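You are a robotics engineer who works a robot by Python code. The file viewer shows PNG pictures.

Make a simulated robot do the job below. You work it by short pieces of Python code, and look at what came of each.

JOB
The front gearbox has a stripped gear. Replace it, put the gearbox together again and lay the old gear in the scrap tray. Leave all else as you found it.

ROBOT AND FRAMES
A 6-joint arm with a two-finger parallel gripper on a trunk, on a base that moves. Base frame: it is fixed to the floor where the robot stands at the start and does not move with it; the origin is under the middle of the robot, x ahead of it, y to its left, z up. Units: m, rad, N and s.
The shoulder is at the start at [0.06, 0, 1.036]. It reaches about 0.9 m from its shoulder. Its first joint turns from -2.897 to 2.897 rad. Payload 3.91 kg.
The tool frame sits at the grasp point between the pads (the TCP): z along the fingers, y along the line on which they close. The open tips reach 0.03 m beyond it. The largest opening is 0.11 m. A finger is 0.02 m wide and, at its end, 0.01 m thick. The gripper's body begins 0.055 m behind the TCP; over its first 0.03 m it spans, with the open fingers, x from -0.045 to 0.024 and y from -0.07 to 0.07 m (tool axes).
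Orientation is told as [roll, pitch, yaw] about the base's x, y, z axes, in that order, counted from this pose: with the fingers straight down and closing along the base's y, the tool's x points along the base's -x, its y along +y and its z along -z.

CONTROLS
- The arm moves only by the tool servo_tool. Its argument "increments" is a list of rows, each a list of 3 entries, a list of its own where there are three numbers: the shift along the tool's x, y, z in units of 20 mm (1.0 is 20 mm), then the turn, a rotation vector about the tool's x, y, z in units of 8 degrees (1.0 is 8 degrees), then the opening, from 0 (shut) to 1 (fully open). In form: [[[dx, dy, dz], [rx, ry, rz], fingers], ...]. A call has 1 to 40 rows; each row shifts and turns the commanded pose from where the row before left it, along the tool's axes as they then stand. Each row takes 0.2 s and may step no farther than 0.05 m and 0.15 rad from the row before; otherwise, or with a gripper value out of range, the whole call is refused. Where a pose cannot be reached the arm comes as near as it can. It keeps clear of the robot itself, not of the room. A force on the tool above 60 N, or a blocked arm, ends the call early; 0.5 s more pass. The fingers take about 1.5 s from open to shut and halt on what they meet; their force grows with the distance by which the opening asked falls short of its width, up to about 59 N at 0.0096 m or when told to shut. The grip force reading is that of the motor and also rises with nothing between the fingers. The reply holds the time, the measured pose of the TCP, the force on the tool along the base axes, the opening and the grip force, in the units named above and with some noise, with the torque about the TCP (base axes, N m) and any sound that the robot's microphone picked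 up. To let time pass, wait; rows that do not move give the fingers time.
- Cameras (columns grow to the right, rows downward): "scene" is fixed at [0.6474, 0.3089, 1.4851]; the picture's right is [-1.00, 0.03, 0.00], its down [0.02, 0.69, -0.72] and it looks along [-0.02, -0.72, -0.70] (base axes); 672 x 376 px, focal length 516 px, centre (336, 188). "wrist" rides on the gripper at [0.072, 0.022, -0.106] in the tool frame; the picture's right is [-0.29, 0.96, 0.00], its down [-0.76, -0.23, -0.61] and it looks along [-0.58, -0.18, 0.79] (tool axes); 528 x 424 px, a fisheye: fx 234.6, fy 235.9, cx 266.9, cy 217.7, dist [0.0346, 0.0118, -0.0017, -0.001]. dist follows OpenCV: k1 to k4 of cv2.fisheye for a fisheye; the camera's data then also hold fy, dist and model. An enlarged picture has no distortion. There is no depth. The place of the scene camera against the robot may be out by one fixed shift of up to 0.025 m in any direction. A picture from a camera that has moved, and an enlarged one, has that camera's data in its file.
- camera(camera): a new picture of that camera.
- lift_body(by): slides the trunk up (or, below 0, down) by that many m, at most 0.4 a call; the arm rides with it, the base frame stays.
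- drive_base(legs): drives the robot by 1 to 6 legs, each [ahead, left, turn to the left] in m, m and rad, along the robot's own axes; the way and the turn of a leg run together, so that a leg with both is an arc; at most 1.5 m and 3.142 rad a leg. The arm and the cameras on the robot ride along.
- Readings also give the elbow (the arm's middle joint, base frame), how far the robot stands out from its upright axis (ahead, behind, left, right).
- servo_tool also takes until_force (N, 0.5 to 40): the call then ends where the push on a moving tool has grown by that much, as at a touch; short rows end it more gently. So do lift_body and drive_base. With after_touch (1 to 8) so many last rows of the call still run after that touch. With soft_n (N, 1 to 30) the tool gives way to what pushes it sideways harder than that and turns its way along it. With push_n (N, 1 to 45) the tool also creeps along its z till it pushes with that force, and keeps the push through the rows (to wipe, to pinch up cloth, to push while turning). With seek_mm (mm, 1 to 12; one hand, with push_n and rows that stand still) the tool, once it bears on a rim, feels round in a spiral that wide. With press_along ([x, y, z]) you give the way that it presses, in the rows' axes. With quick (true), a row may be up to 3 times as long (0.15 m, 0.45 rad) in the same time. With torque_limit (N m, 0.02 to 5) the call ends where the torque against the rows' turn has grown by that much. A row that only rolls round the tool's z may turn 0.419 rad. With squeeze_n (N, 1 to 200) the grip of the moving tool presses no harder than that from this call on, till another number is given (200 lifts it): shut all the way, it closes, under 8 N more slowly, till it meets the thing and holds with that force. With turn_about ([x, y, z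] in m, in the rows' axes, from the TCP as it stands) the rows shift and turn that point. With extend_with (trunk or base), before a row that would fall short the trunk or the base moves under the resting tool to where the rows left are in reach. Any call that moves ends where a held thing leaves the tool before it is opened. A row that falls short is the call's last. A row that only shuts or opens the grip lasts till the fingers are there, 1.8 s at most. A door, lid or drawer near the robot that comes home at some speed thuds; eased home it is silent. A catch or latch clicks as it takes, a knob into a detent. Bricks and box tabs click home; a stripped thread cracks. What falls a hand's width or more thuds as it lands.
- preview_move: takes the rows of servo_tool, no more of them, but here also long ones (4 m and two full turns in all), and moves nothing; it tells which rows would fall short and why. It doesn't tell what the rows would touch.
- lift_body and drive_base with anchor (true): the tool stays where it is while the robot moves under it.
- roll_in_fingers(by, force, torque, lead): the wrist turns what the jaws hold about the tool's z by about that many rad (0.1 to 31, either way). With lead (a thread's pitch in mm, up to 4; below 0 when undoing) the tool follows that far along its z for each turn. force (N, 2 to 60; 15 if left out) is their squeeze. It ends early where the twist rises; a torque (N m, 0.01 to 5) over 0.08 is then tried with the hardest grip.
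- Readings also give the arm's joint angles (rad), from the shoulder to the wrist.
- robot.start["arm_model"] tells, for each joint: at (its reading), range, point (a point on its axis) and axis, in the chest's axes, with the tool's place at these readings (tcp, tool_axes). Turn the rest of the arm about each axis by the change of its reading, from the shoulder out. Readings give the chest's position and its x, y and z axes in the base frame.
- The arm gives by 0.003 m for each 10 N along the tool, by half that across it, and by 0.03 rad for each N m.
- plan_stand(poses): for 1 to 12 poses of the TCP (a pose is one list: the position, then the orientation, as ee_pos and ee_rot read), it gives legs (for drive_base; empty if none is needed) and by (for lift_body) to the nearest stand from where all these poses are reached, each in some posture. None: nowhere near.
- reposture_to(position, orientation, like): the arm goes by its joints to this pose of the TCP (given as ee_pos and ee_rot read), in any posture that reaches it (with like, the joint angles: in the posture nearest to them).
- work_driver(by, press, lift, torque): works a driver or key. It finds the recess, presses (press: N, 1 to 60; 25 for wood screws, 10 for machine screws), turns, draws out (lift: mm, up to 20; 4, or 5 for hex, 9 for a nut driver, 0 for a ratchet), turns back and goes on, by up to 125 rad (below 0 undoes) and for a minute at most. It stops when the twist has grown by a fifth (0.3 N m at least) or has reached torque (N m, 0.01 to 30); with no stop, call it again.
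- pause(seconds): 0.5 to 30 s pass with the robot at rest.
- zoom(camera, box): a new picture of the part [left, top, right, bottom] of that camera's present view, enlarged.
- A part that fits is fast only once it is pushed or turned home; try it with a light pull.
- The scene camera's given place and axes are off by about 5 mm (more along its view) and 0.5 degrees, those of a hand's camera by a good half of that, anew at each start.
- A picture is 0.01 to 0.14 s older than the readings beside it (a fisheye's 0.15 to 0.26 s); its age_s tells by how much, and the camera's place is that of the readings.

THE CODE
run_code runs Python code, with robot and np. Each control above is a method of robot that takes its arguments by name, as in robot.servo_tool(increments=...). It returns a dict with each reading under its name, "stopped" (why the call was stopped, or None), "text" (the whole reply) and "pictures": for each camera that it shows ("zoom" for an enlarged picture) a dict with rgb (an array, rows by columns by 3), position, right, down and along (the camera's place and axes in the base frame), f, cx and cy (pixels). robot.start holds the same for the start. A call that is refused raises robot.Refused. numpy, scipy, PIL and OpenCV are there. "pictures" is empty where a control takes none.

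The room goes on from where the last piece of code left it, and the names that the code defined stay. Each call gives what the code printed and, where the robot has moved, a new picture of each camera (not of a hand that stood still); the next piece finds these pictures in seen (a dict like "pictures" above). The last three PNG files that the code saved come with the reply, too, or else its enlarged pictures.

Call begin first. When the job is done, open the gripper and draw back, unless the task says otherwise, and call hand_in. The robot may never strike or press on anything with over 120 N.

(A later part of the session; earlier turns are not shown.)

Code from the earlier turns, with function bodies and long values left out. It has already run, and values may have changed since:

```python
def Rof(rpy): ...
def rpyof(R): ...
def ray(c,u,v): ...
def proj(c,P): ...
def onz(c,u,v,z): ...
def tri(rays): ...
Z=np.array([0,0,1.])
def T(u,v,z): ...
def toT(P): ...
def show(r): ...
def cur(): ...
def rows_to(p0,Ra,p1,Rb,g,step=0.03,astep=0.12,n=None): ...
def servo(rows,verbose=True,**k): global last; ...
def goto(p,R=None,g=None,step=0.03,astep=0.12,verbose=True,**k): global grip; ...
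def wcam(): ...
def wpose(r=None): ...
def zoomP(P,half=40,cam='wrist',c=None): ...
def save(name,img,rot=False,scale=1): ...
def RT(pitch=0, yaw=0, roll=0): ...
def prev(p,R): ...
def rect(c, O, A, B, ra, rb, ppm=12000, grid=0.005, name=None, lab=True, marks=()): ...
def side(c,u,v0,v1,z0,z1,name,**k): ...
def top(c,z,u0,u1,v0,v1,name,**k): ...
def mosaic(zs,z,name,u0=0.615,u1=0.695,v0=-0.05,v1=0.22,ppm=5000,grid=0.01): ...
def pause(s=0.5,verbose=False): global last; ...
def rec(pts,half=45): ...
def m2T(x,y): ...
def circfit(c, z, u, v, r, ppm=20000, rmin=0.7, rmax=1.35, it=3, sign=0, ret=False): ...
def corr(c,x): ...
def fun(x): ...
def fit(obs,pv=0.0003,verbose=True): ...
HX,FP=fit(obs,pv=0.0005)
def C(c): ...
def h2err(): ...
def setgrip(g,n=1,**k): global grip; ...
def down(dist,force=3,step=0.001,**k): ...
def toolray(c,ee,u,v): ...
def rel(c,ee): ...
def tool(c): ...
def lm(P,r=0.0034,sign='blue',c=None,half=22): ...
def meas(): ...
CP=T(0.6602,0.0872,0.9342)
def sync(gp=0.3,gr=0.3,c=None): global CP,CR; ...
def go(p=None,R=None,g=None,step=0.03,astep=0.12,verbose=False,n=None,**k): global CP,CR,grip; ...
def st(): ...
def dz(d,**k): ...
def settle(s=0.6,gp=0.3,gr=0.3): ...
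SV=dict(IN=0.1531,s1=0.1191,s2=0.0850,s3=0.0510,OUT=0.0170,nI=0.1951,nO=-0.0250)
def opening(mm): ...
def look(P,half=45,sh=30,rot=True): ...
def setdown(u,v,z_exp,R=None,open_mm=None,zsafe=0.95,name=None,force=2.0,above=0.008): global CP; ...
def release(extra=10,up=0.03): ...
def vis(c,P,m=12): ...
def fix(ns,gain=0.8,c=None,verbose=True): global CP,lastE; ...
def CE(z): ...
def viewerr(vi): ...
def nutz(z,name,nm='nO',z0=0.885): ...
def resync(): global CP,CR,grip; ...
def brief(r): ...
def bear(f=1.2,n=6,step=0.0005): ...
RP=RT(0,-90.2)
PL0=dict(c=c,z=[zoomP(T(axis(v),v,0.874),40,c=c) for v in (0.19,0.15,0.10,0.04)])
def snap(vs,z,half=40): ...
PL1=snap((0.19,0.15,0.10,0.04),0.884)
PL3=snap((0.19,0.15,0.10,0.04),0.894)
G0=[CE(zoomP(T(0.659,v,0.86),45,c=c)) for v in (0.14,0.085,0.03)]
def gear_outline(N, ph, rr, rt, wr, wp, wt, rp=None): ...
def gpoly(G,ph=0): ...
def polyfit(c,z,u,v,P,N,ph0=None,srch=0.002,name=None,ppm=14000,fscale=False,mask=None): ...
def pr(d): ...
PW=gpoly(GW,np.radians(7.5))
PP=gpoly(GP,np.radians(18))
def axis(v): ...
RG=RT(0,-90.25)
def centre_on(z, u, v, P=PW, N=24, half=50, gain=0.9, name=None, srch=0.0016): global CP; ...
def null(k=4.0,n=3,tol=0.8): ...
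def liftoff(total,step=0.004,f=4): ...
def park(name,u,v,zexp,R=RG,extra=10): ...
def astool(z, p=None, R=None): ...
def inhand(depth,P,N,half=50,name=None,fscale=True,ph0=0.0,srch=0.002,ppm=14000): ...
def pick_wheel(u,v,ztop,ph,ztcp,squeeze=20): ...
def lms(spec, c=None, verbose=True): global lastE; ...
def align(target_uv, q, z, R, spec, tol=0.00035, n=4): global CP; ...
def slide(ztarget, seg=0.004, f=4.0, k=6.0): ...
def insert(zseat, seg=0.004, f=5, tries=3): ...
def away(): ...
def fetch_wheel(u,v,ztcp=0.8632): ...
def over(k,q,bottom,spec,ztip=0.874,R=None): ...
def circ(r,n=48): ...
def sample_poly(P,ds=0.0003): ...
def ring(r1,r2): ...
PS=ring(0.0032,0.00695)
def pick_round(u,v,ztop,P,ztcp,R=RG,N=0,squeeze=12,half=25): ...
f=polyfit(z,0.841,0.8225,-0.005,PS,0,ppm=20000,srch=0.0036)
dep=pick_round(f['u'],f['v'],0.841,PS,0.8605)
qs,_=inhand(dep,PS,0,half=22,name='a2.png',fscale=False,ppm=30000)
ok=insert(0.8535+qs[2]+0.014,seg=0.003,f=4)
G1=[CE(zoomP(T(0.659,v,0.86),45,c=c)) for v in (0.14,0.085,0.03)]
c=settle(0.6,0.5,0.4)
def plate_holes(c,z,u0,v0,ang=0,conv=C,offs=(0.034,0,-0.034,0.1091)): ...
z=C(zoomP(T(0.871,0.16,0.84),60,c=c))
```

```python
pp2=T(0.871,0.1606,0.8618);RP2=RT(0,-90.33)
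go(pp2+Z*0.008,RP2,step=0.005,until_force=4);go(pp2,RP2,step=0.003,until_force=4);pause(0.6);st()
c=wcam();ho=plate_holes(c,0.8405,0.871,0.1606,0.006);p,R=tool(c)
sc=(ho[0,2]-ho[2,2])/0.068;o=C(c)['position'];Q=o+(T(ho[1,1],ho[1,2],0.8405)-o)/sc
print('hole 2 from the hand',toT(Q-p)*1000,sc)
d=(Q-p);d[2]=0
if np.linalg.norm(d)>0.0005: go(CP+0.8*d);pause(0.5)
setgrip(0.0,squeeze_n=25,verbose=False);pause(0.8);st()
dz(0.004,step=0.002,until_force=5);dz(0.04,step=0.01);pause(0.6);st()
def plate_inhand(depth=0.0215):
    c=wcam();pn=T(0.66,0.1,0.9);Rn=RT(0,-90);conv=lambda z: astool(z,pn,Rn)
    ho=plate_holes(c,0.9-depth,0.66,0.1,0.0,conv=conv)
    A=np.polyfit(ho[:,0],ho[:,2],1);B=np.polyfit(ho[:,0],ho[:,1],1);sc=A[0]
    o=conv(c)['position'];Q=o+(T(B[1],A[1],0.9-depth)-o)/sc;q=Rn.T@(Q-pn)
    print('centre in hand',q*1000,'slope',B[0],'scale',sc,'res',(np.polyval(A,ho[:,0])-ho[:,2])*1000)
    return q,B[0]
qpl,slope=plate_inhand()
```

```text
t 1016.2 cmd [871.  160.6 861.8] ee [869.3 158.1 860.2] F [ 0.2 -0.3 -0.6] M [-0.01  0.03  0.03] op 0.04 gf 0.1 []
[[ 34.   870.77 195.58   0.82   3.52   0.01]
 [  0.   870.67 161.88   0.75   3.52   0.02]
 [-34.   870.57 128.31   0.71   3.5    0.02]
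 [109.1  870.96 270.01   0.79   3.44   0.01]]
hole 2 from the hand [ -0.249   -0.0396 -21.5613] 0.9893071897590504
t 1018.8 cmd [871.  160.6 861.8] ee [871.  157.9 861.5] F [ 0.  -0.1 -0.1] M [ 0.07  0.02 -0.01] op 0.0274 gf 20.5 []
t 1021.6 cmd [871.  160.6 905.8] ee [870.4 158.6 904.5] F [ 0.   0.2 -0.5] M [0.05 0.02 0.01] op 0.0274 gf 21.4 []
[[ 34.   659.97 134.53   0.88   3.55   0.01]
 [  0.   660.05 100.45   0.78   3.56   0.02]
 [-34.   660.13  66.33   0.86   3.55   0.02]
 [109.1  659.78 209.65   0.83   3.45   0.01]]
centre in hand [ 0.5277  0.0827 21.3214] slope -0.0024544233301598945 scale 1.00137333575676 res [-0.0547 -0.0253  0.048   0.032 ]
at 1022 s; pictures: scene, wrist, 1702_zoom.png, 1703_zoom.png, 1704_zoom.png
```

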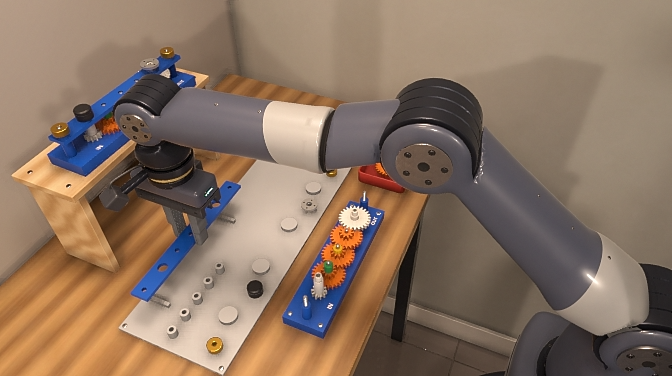

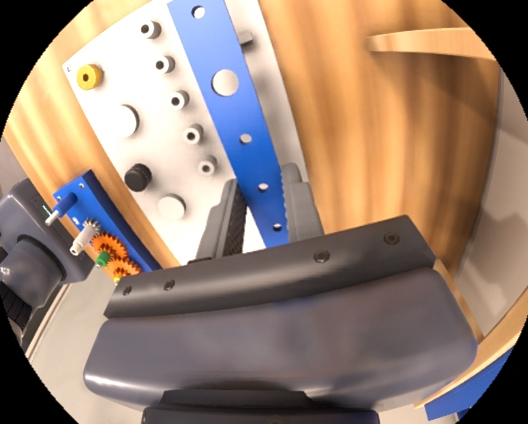

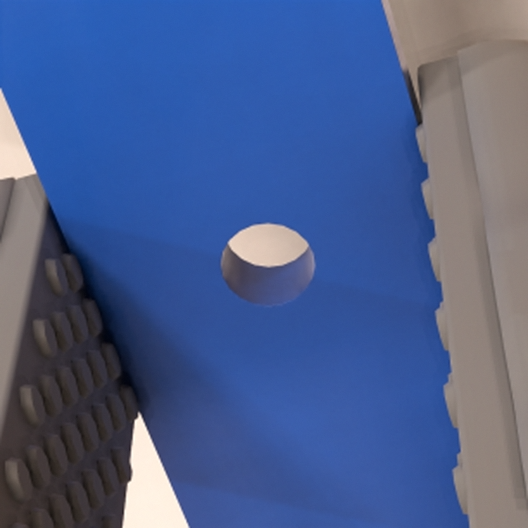

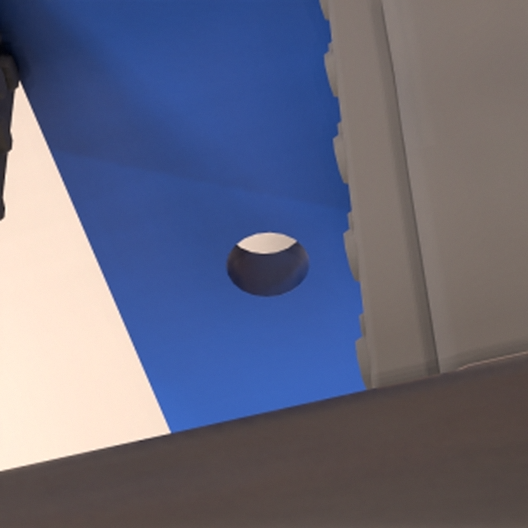

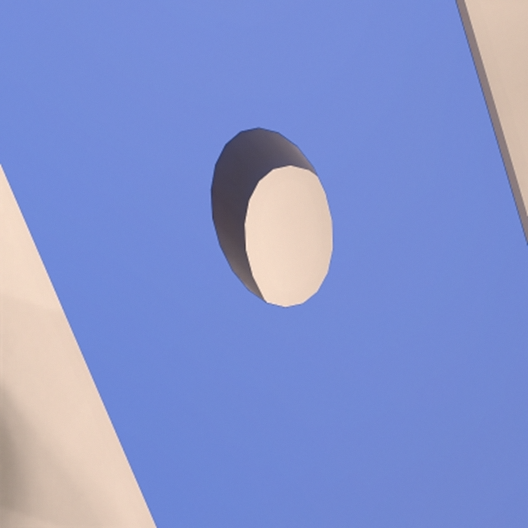

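```python
RPL=RT(0,-90.38)
go(np.r_[CP[:2],0.95],step=0.02)
tu=(axis(0.08505),0.08505)
go(T(*tu,0.95),RPL,step=0.02);settle(0.5,0.3,0.5);go(T(*tu,0.928),RPL,step=0.01);settle(0.5,0.3,0.5);go(T(*tu,0.928),RPL)
align(tu,qpl,0.928,RPL,['BIN','sNW','Ws1'],tol=0.0006,n=1)
go(np.r_[CP[:2],0.917],RPL,step=0.003,until_force=3)
c=align(tu,qpl,0.917,RPL,['BIN','sNW','Ws1'],tol=0.0005,n=2)
cur_=snap((0.19,0.15,0.10,0.04),0.894)
save('a0.png',np.vstack([np.hstack([np.rot90(z['rgb'],2) for z in S['z'][:2]]) for S in (PL3,cur_)]))
s=zoomP(T(0.659,0.19,0.886),22,cam='scene');s2=zoomP(T(0.659,-0.024,0.886),22,cam='scene');save('a1.png',np.vstack([s['rgb'],s2['rgb']]))
```

```text
[r 3.27] BIN[0.05 0.84]; [ph -0.41 q 0.39] Ws1[-0.04  0.87]X;
  off by [-0.12 -1.68] z 929.1 rot [ 0.19  0.21 -0.05]
 [r 3.26] BIN[-0.    0.04]; [ph -0.66 q 0.37] Ws1[-0.15  0.08]X;
  off by [-0.27 -0.29] z 929.1 rot [-0.02  0.09 -0.12]
 [r 3.20] BIN[0.03 0.01]; [ph -0.54 q 0.36] Ws1[-0.34  0.47]X;
  off by [-0.74  0.36] z 915.7 rot [ 0.1   0.14 -0.07]
 [r 3.24] BIN[-0.25  0.16]; [ph -0.58 q 0.33] Ws1[-0.42  0.28]X;
  off by [0.53 0.5 ] z 917.0 rot [ 0.1   0.17 -0.09]
 [r 3.25] BIN[0.31 0.78]; [ph -0.57 q 0.34] Ws1[0.2  0.83]X;
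  off by [ 0.59 -0.44] z 918.0 rot [ 0.09  0.09 -0.12]
at 1034 s; pictures: scene, wrist, a0.png, a1.png
```

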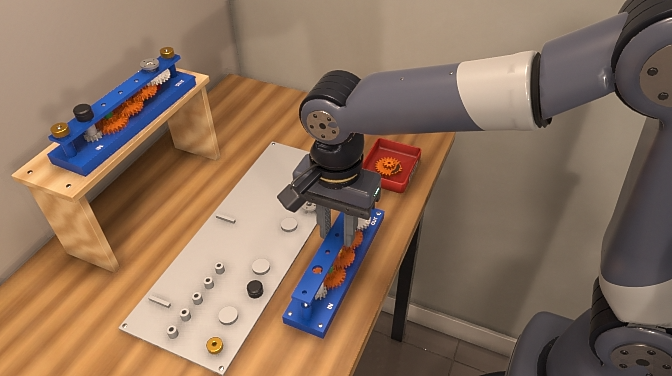

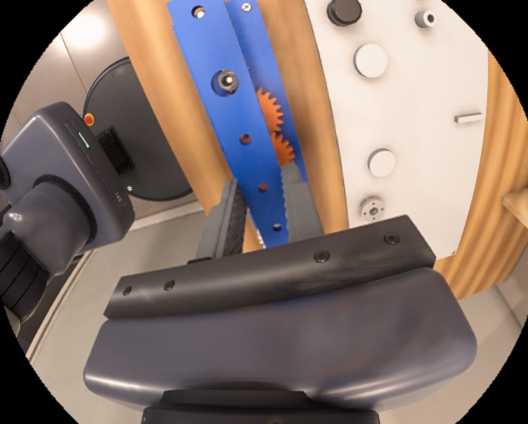

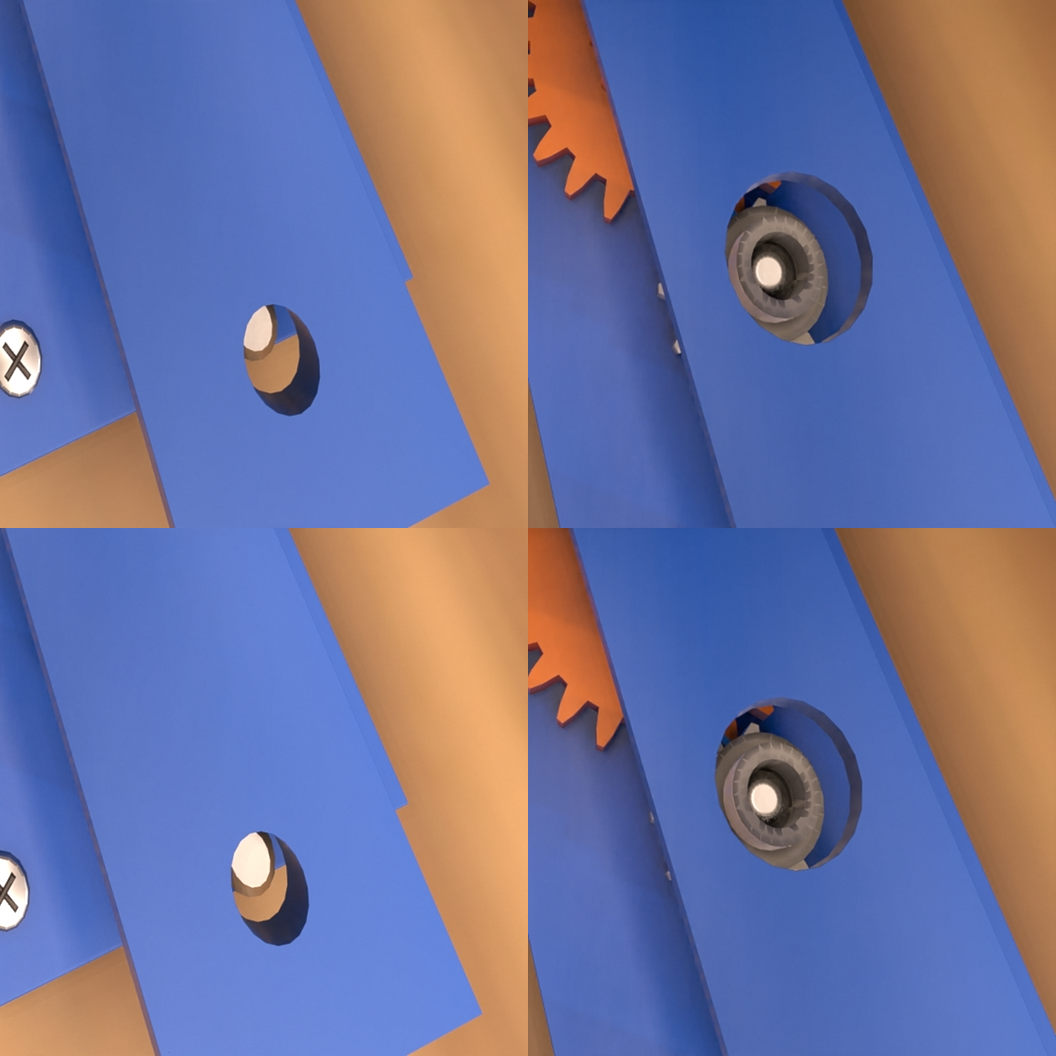

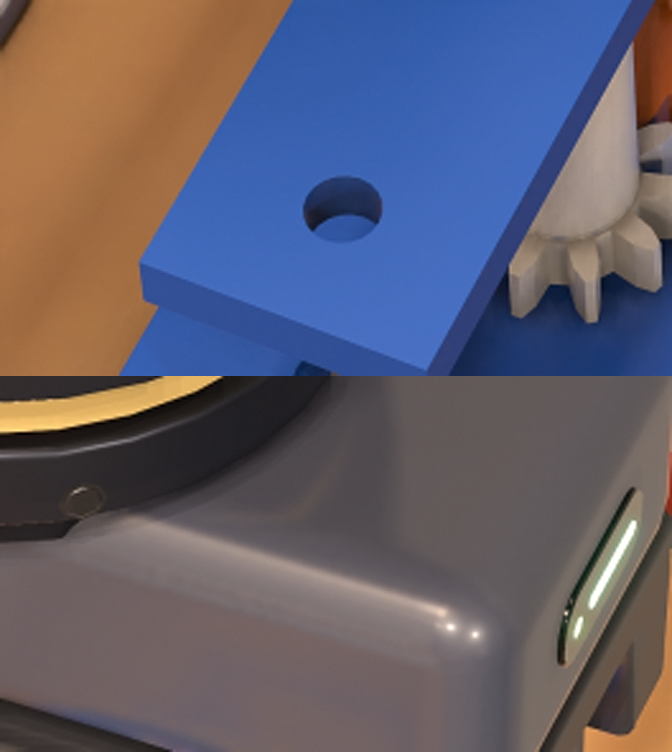

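```python
go(CP+T(-0.0003,0.0002,0))
ok=slide(0.906,seg=0.003,f=4);print(ok)
cur_=snap((0.19,0.15,0.10,0.04),0.884)
save('a0.png',np.vstack([np.hstack([np.rot90(z['rgb'],2) for z in S['z'][:3]]) for S in (PL1,cur_)]))
```

```text
t 1036.2 cmd [659.4  85.9 914. ] ee [659.1  84.6 913.7] F [ 0.1  0.3 -0.9] M [ 0.   -0.01  0.01] op 0.0274 gf 20.9 []
t 1037.8 cmd [659.4  85.9 911. ] ee [659.   84.2 909.9] F [ 0.5 -0.1 -0.1] M [-0.01  0.02 -0.01] op 0.0274 gf 20.7 []
t 1039.4 cmd [659.4  85.9 908. ] ee [659.4  83.5 907.1] F [ 1.1  0.4 -0.5] M [-0.   -0.02  0.  ] op 0.0274 gf 21.0 []
t 1041.7 cmd [659.5  86.  906. ] ee [658.7  85.4 905.9] F [ 0.7 -0.  -0.5] M [ 0.    0.   -0.01] op 0.0274 gf 21.0 []
True
at 1042 s; pictures: scene, wrist, a0.png
```

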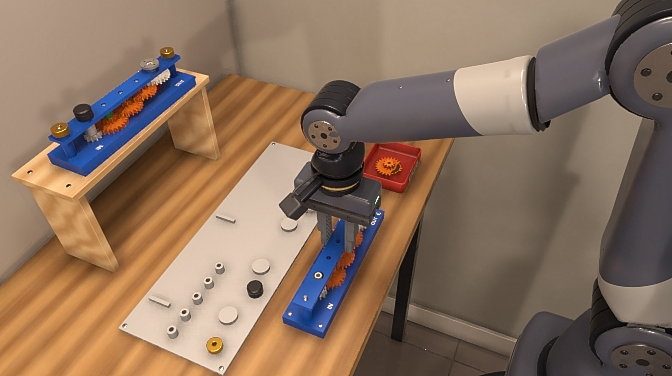

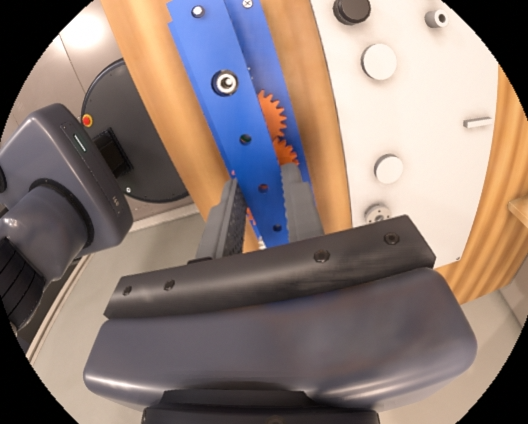

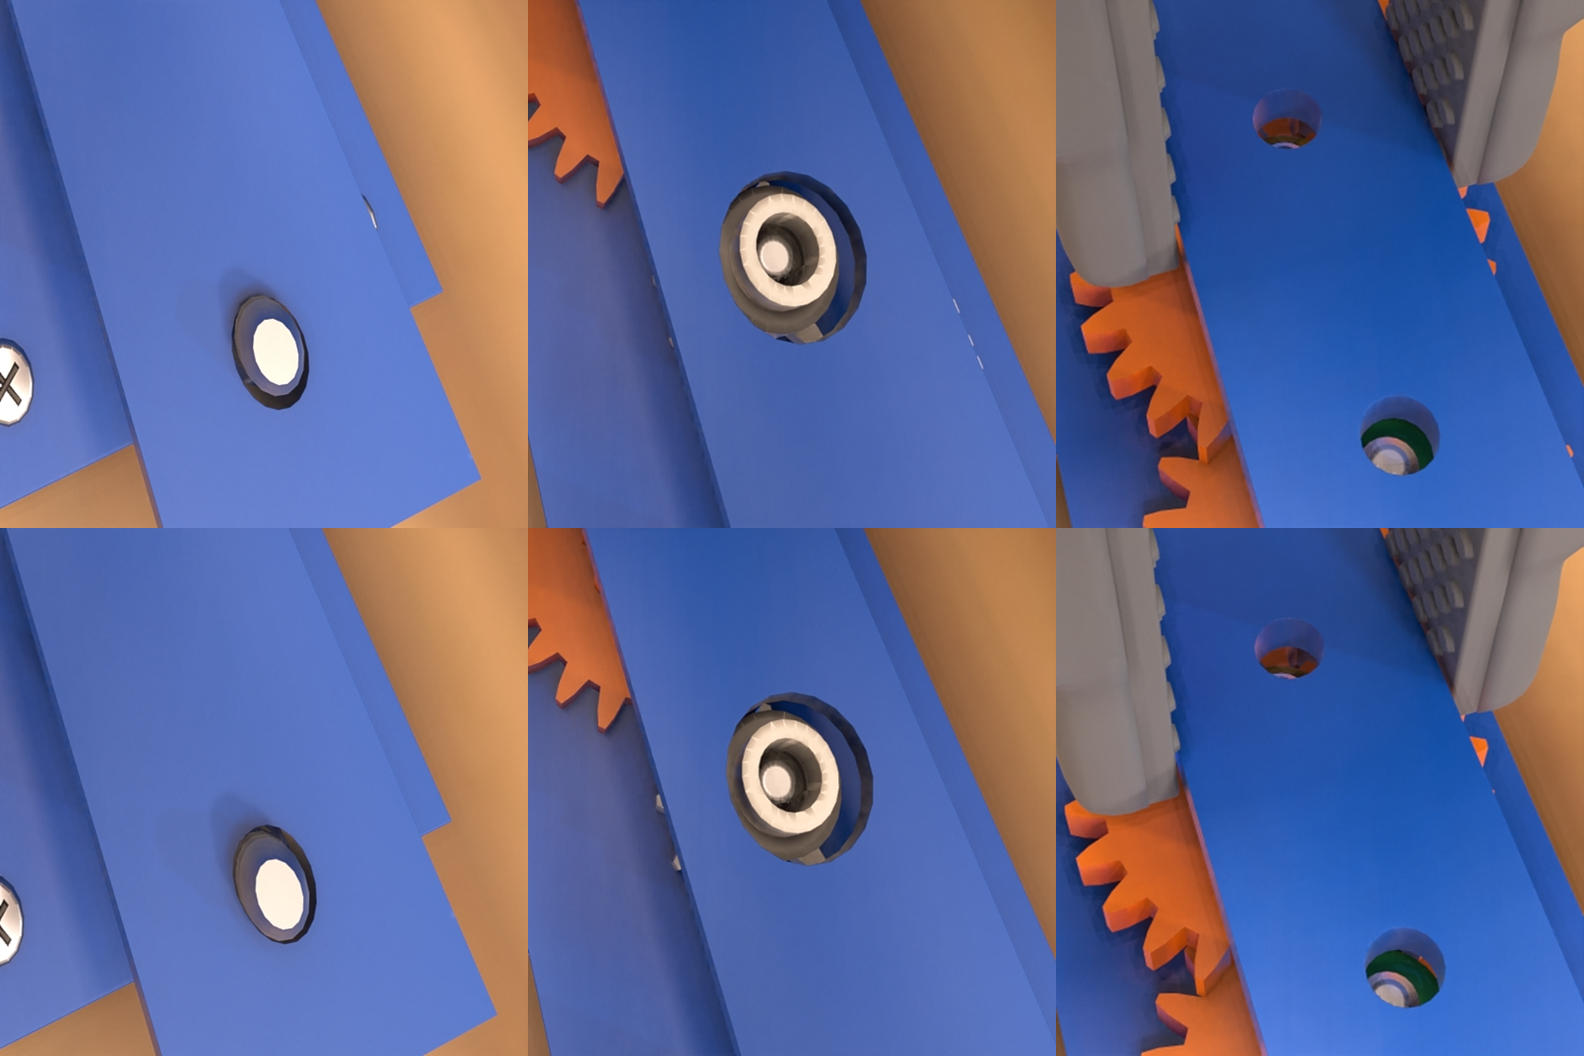

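```python
go(CP+T(0.0002,0.0001,0))
ok=insert(0.8953,seg=0.002,f=4);print(ok)
if ok: print(bear(2.0));st()
cur_=snap((0.19,0.15,0.10,0.04),0.874)
save('a0.png',np.vstack([np.hstack([np.rot90(z['rgb'],2) for z in S['z'][:3]]) for S in (PL0,cur_)]))
```

```text
t 1043.7 cmd [659.7  86.1 904. ] ee [658.4  83.2 902.9] F [-0.2  0.4 -0.3] M [-0.01  0.02  0.04] op 0.0274 gf 21.1 []
t 1045.3 cmd [659.7  86.1 902. ] ee [659.1  83.4 902.2] F [0.2 0.2 2.1] M [ 0.16 -0.02  0.  ] op 0.0274 gf 20.7 []
t 1046.8 cmd [659.7  86.1 900. ] ee [659.5  84.4 897.8] F [-0.2 -0.1 -0.8] M [ 0.02 -0.   -0.01] op 0.0274 gf 20.8 []
t 1048.3 cmd [659.7  86.1 898. ] ee [659.1  84.  896. ] F [-0.  -0.5 -0.4] M [-0.02 -0.01  0.02] op 0.0274 gf 20.5 []
t 1049.7 cmd [659.7  86.1 896.8] ee [659.8  85.2 896.1] F [-0.2 -0.2  1. ] M [-0.16  0.05 -0.02] op 0.0274 gf 20.8 []
t 1051.0 cmd [659.7  86.1 894.8] ee [659.6  85.2 895.7] F [1.2 0.4 3.4] M [-0.12 -0.    0.  ] op 0.0274 gf 21.0 []
t 1053.2 cmd [659.9  86.1 894.8] ee [660.1  84.9 895.7] F [-0.6 -0.2  0.8] M [-0.03  0.02 -0.01] op 0.0274 gf 20.6 ["stopped in row 2: the force on the tool changed by as much as was asked; the commanded pose now lies on the row's line, as far along as the tool got"]
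t 1053.7 cmd [659.9  86.1 894.8] ee [660.1  84.9 895.7] F [ 0.1 -0.4  1.2] M [-0.05  0.02  0.03] op 0.0274 gf 20.9 []
True
True
t 1056.1 cmd [659.9  86.1 893.3] ee [660.   84.9 895.7] F [1.1 0.  4. ] M [-0.05 -0.    0.  ] op 0.0274 gf 21.0 []
at 1056 s; pictures: scene, wrist, a0.png
```

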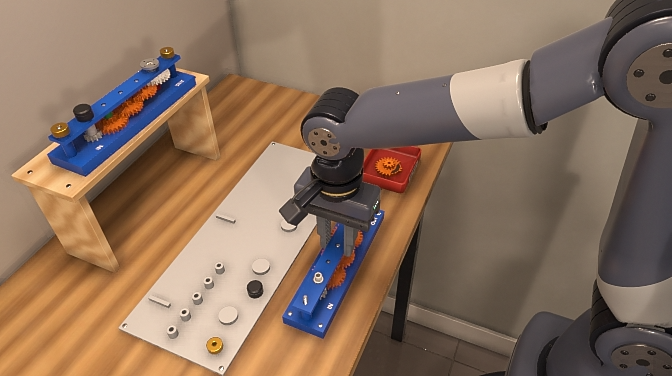

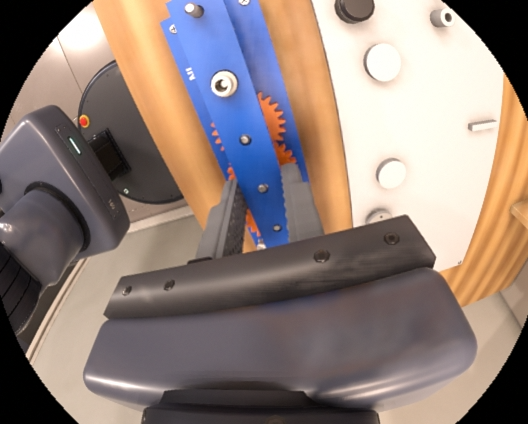

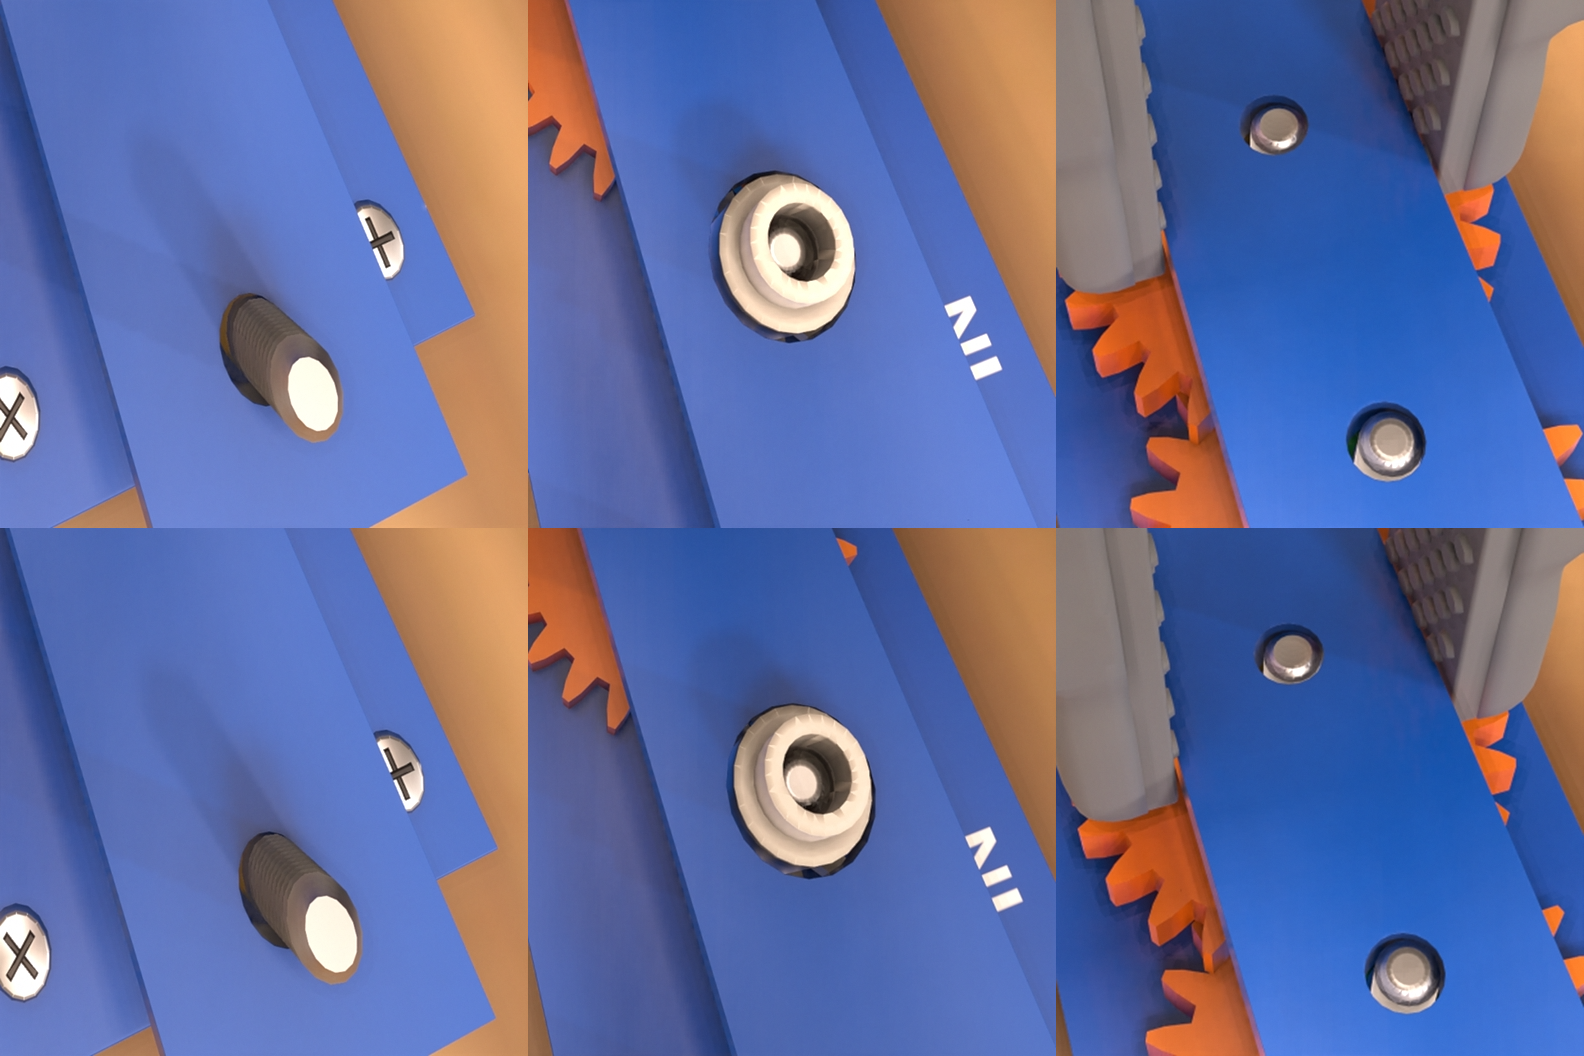

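```python
dz(0.0015);away();print(sync(0.5,0.3))
def ngon(r,n=12,ph=15):
    th=np.radians(ph)+np.arange(n)*2*np.pi/n;return r*np.c_[np.cos(th),np.sin(th)]
PN=ngon(0.0106)   # phase 0 = a flat faces U
go(T(0.7575,0.2835,0.945),RG,g=opening(32));go(T(0.7575,0.2835,0.885),RG,step=0.015);c=settle(0.6,0.5,0.4)
z=C(zoomP(T(0.7575,0.2835,0.838),25,c=c));f=polyfit(z,0.838,0.7575,0.2835,PN,12,ppm=25000,srch=0.003,name='a0.png',fscale=True);pr(f)
print(circfit(z,0.838,f['u'],f['v'],0.0032,sign=0))
```

```text
t 1057.7 cmd [659.9  86.1 894.8] ee [659.5  85.9 896.2] F [-0.1 -0.1  0.2] M [-0.04  0.01 -0.02] op 0.0373 gf 0.0 []
(array([-0.8418, -1.5872, -1.1007]), array([-0.0013,  0.002 , -0.0001]))
{'u': 758.015, 'v': 284.017, 'ph': -7.656, 'sc': 0.995, 'q': 0.687}
(np.float64(0.7577555863699361), np.float64(0.28439504119356696), np.float64(0.0033688027886858048), np.float64(5.6452270651258134e-05))
at 1065 s; pictures: scene, wrist, a0.png
```

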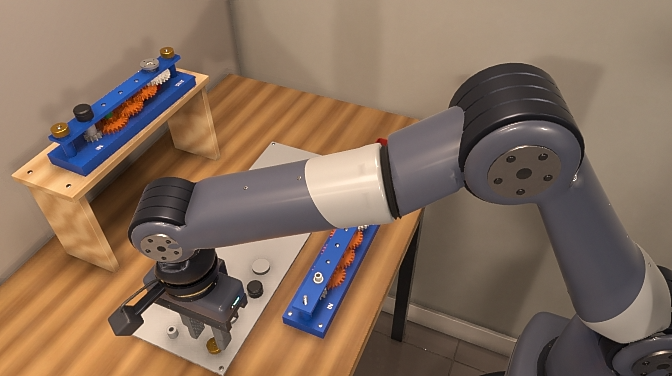

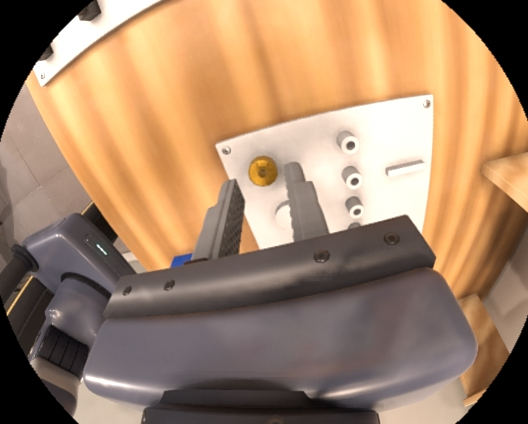

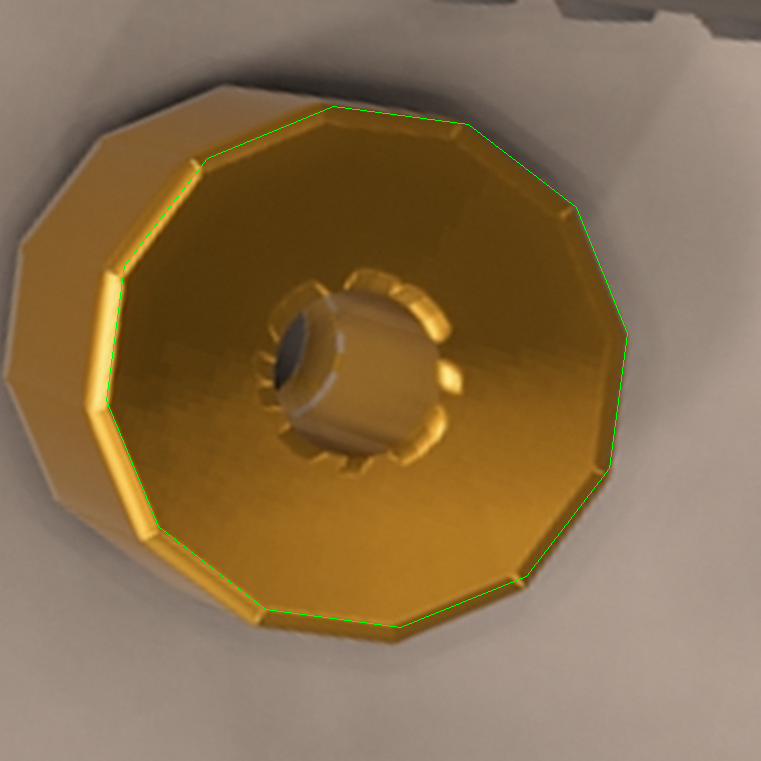

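```python
PN=ngon(0.0109)
dep=pick_round(0.7578,0.2844,0.838,PN,0.8605,R=RT(0,-97.7),N=12,squeeze=18)
qn,_=inhand(dep,PN,12,half=28,name='a2.png',fscale=False,ppm=25000)
go(np.r_[CP[:2],0.95],step=0.02)
_lms=lms
FP['sSW']=T(0.6359,0.2002,0.8397);FP['sNW']=T(0.6838,0.2000,0.8397)
over('nI',qn,qn[2]+0.011,['BIN','sSW','sNW'],ztip=0.8872,R=RT(0,-90))
z,s=look(T(0.6598,0.194,0.887),35,30)
```

```text
{'u': 758.363, 'v': 283.839, 'ph': -6.556, 'sc': 1.0, 'q': 0.888}
fix [-0.14 -0.29 -0.4 ]
t 1069.0 cmd [757.8 284.4 860.5] ee [757.9 282.3 862.9] F [ 0.1  0.1 -0. ] M [ 0.   -0.01  0.  ] op 0.0315 gf 0.1 []
{'u': 757.357, 'v': 283.648, 'ph': -7.729, 'sc': 1.0, 'q': 0.81}
fix [0.49 0.25 0.52]
t 1072.0 cmd [757.8 284.4 860.5] ee [758.3 282.  861.8] F [0.2 0.1 0.1] M [-0.   -0.01 -0.01] op 0.0198 gf 17.2 []
t 1074.7 cmd [757.8 284.4 894.5] ee [757.8 283.7 897.1] F [-0.2 -0.1 -0.4] M [-0.03 -0.01  0.  ] op 0.0198 gf 16.6 []
depth of top 0.023736469971605167
in hand (tool mm) [ 0.29  0.02 23.74] phase -6.5 q 0.55
 [r 3.50] BIN[0.07 0.11]X; sSW[1.43 1.02]; sNW[1.14 1.06];
  off by [-0.78 -1.47] z 939.3 rot [ 0.22  0.26 -0.06]
 [r 3.31] BIN[0.29 1.41]X; sSW[-0.06  1.64]; sNW[-0.5   1.62];
  off by [ 0.07 -0.37] z 938.4 rot [ 0.16  0.18 -0.1 ]
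 [r 1.80] BIN[0.13 0.43]X; sSW[1.58 0.65]; sNW[1.26 0.65];
  off by [ 0.38 -0.89] z 924.8 rot [ 0.14  0.14 -0.07]
 [r 3.52] BIN[-0.33  0.36]X; sSW[0.66 1.41]; sNW[0.12 1.38];
  off by [-0.44 -0.07] z 924.4 rot [ 0.13  0.22 -0.12]
at 1084 s; pictures: scene, wrist, a2.png, a0.png, a1.png
```

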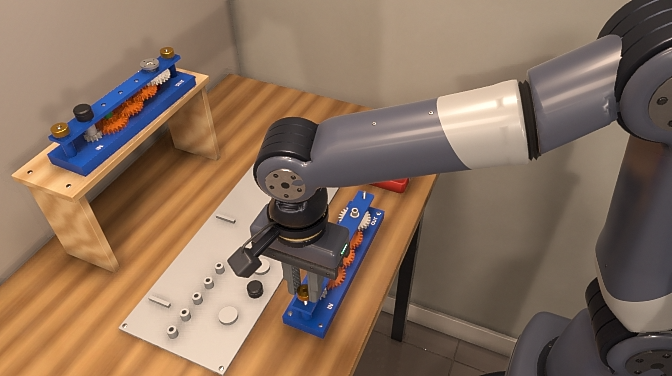

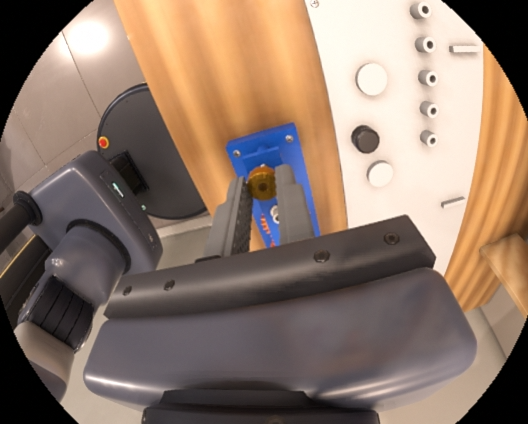

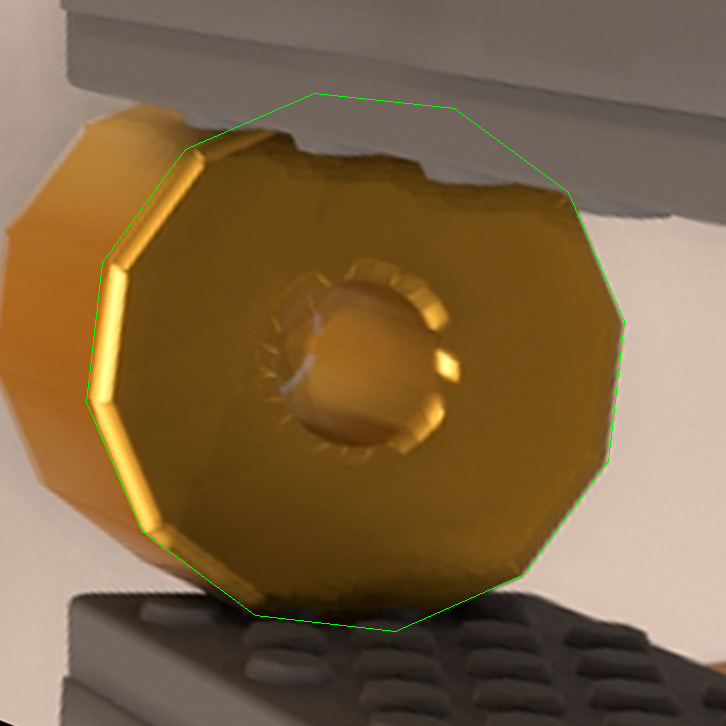

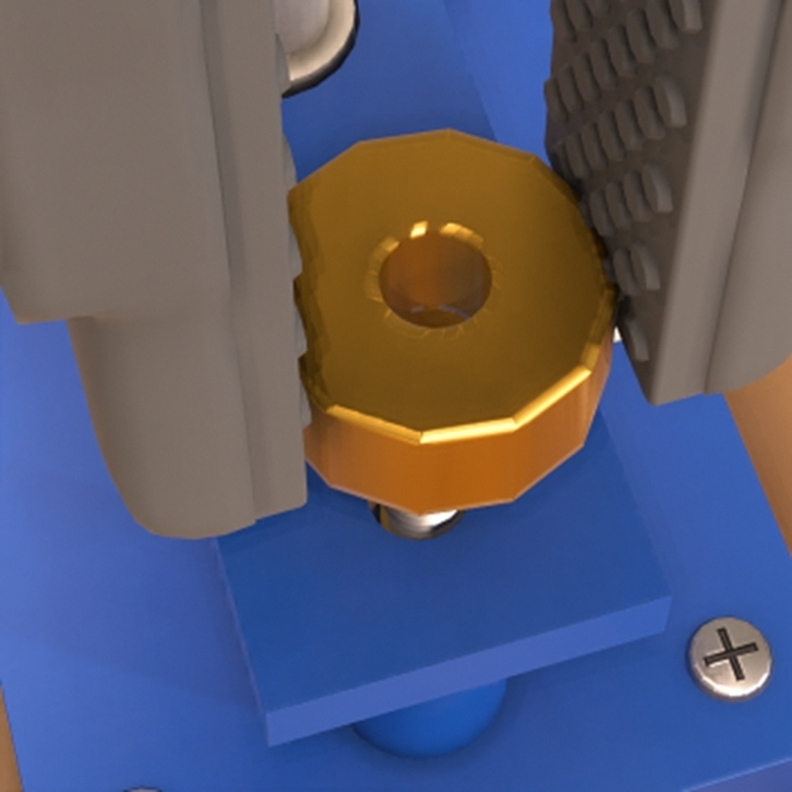

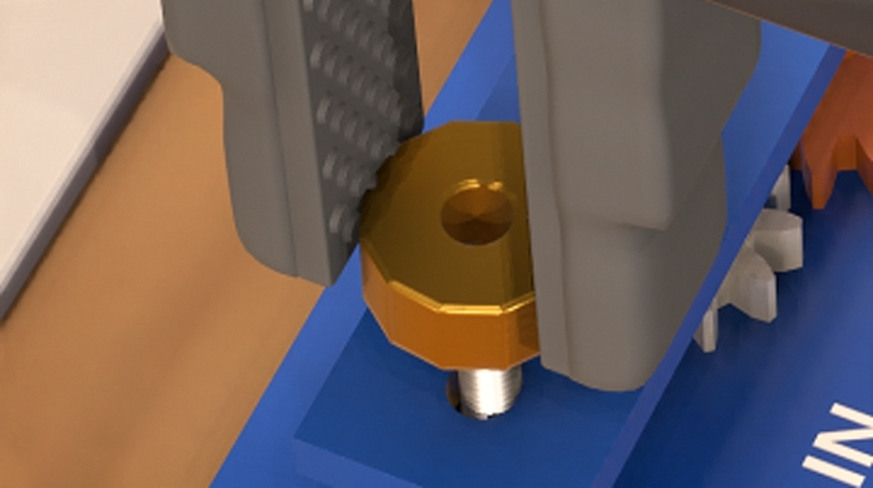

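```python
go(CP+T(0.0002,0,0))
ok=insert(0.9127,seg=0.003,f=4);print(ok)
if ok: print(bear(1.5));st()
z,s=look(T(0.6598,0.194,0.885),35,30)
print(toT(tool(z)[0]))
```

```text
t 1085.9 cmd [660.6 195.8 920.9] ee [659.8 194.1 921.3] F [ 0.2 -0.5  0.1] M [-0.04 -0.04  0.02] op 0.0198 gf 16.8 []
t 1087.7 cmd [660.6 195.8 917.9] ee [659.7 192.6 917.1] F [ 1.4 -1.2  0.3] M [-0.06 -0.07  0.  ] op 0.0198 gf 17.3 []
t 1090.9 cmd [660.8 195.6 914.9] ee [660.9 194.  912.9] F [ 1.8 -1.2 -0.3] M [-0.05 -0.07 -0.02] op 0.0198 gf 16.5 []
t 1092.8 cmd [661.1 195.4 914.2] ee [661.4 194.  912.4] F [ 2.2 -0.6 -0.9] M [-0.04 -0.11 -0.01] op 0.0198 gf 17.5 []
t 1095.0 cmd [661.5 195.3 912.2] ee [661.4 194.  912.4] F [ 1.7 -0.7  3.4] M [-0.05 -0.04 -0.05] op 0.0198 gf 16.2 []
t 1097.1 cmd [661.7 195.2 910.7] ee [660.2 193.5 913.3] F [-1.7  0.2  8.7] M [0.01 0.04 0.01] op 0.0198 gf 16.6 []
True
True
t 1097.1 cmd [661.7 195.2 910.7] ee [660.2 193.5 913.3] F [-1.7  0.2  8.7] M [0.01 0.04 0.01] op 0.0198 gf 16.6 []
[0.6603 0.1946 0.9134]
at 1097 s; pictures: scene, wrist, a0.png, a1.png
```

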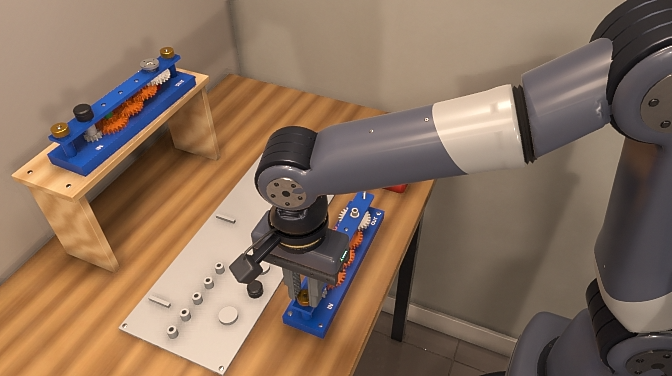

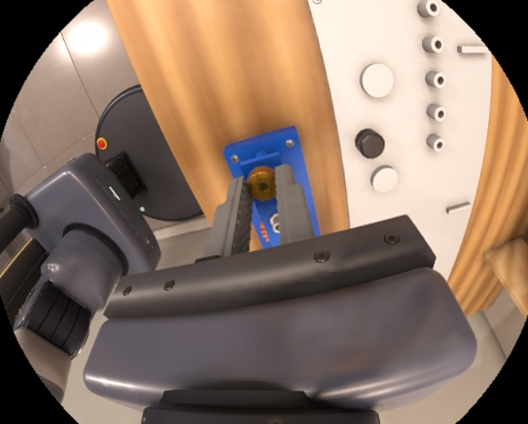

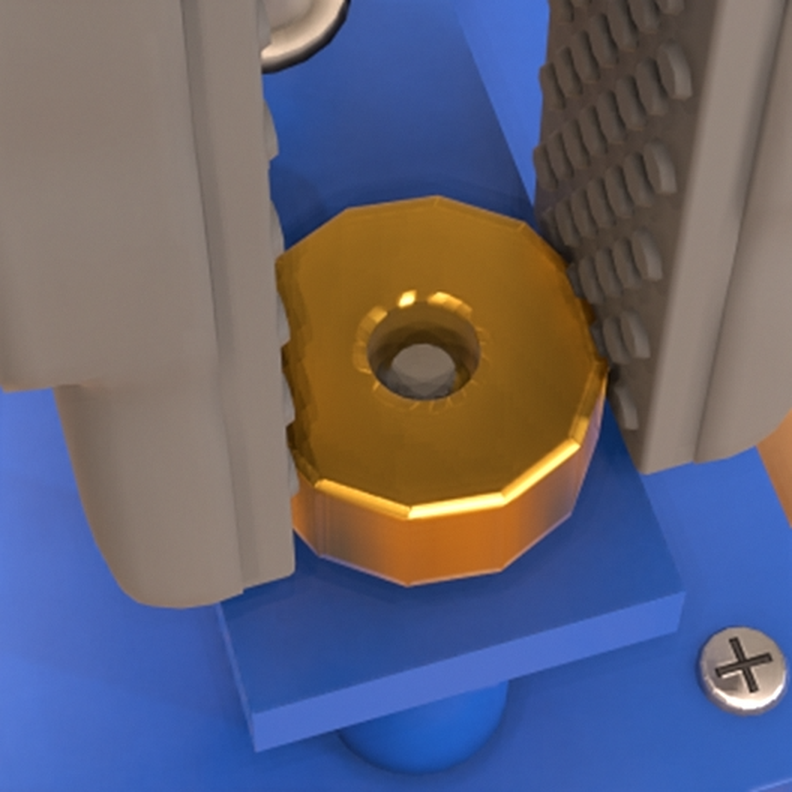

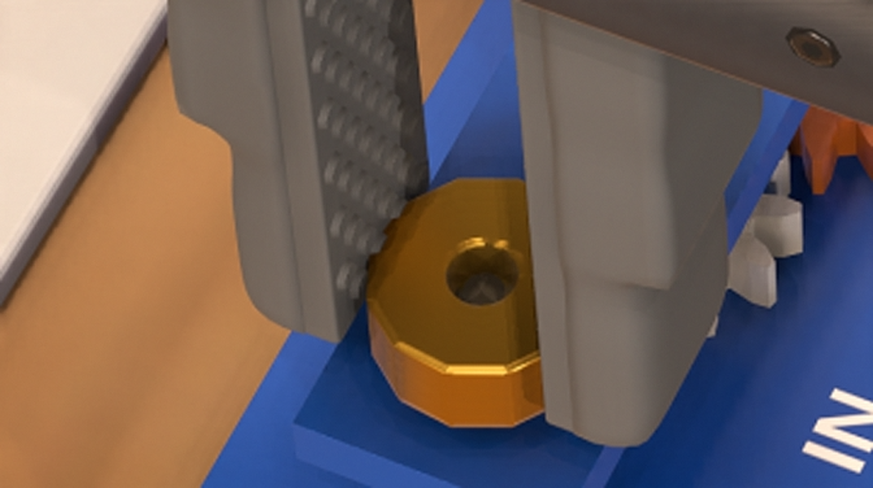

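```python
go(CP+T(-0.0003,0,0.0016));pause(0.6);st()
last=robot.roll_in_fingers(by=12.57,force=15,lead=1.0);print(brief(last))
c=resync();fix(['sSW','sNW','h1','h2'],c=c);st()
z,s=look(T(0.6598,0.194,0.885),35,30)
```

```text
t 1098.1 cmd [661.4 195.2 912.3] ee [660.2 193.5 913.3] F [0.6 1.7 3.8] M [-0.04 -0.04  0.  ] op 0.0198 gf 17.4 []
['time: 1143.0', 'ee_rot: [0.001, -0.014, -2.011]', 'mean force: [0.05, -0.21, -0.39]', 'opening: 0.0318', 'finger_force: 0.0', 'fingers rolled: 12.566', 'strokes: 5']
 sSW[0.61 1.15] sNW[0.01 1.07] h1[-0.17 -0.18]X h2[-0.57 -0.15]X fix [-0.31 -1.11  0.  ]
t 1143.5 cmd [659.3 194.  911. ] ee [658.9 194.7 911.6] F [-0.4  0.2 -0.1] M [-0.01 -0.02  0.01] op 0.0318 gf 0.0 []
at 1144 s; pictures: scene, wrist, a0.png, a1.png
```

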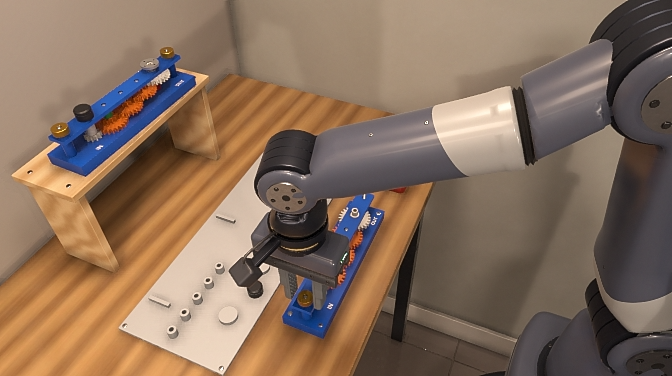

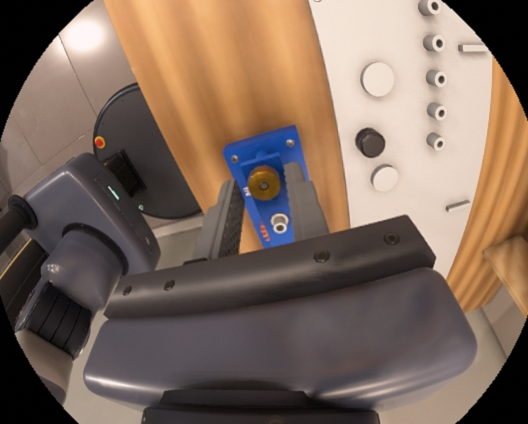

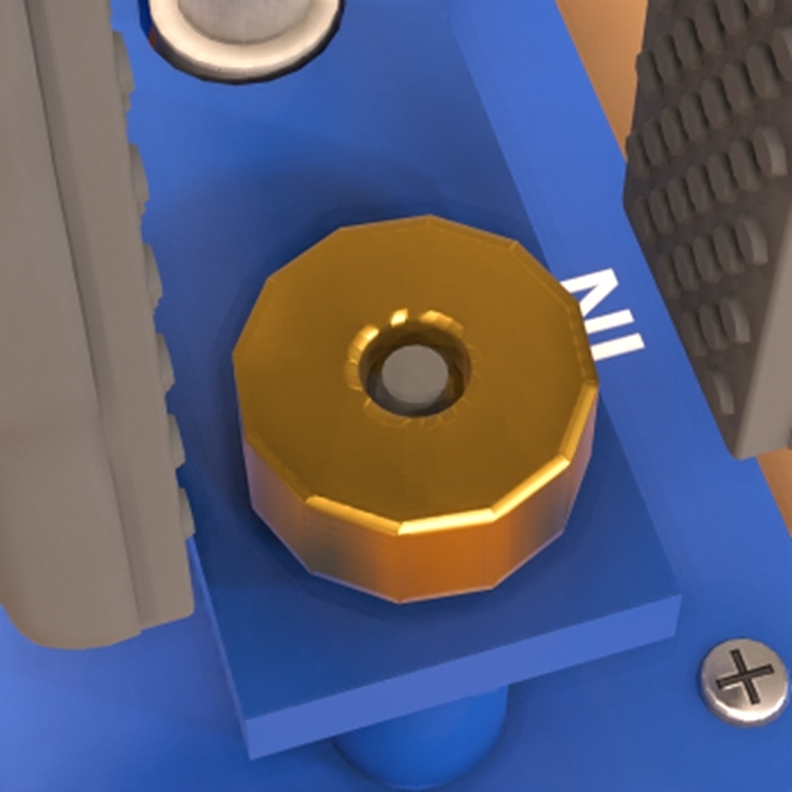

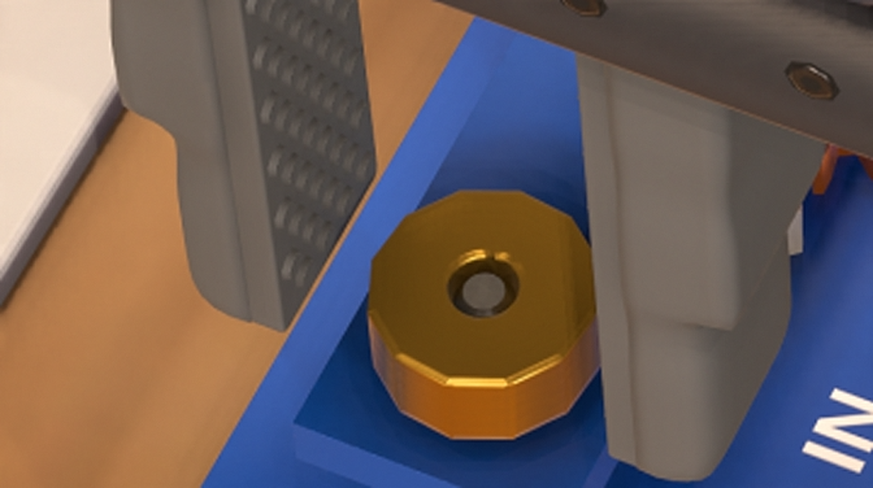

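```python
grip=opening(31.8)
go(T(axis(SV['nI']),SV['nI'],0.9097),RT(0,-90));pause(0.5)
last=robot.roll_in_fingers(by=20,force=15,lead=1.0);print(brief(last))
c=resync();fix(['sSW','sNW','h1','h2'],c=c);st()
z,s=look(T(0.6598,0.194,0.885),35,30)
```

```text
['time: 1212.0', 'ee_rot: [0.0, -0.009, -1.371]', 'mean force: [0.13, -0.08, -0.11]', 'opening: 0.0316', 'finger_force: 0.1', 'fingers rolled: 14.015', 'strokes: 8', 'stopped: it turns too hard, or the strokes slip, at about 0.33 N m']
 sSW[1.35 1.88] sNW[0.38 0.72]X h1[-0.44  0.16]X h2[0.03 0.17]X fix [-1.35 -1.88  0.  ]
t 1212.5 cmd [659.9 194.4 907.9] ee [660.2 194.6 907.6] F [-0.1 -0.   0.1] M [-0.01  0.    0.02] op 0.0316 gf 0.1 []
at 1213 s; pictures: scene, wrist, a0.png, a1.png
```

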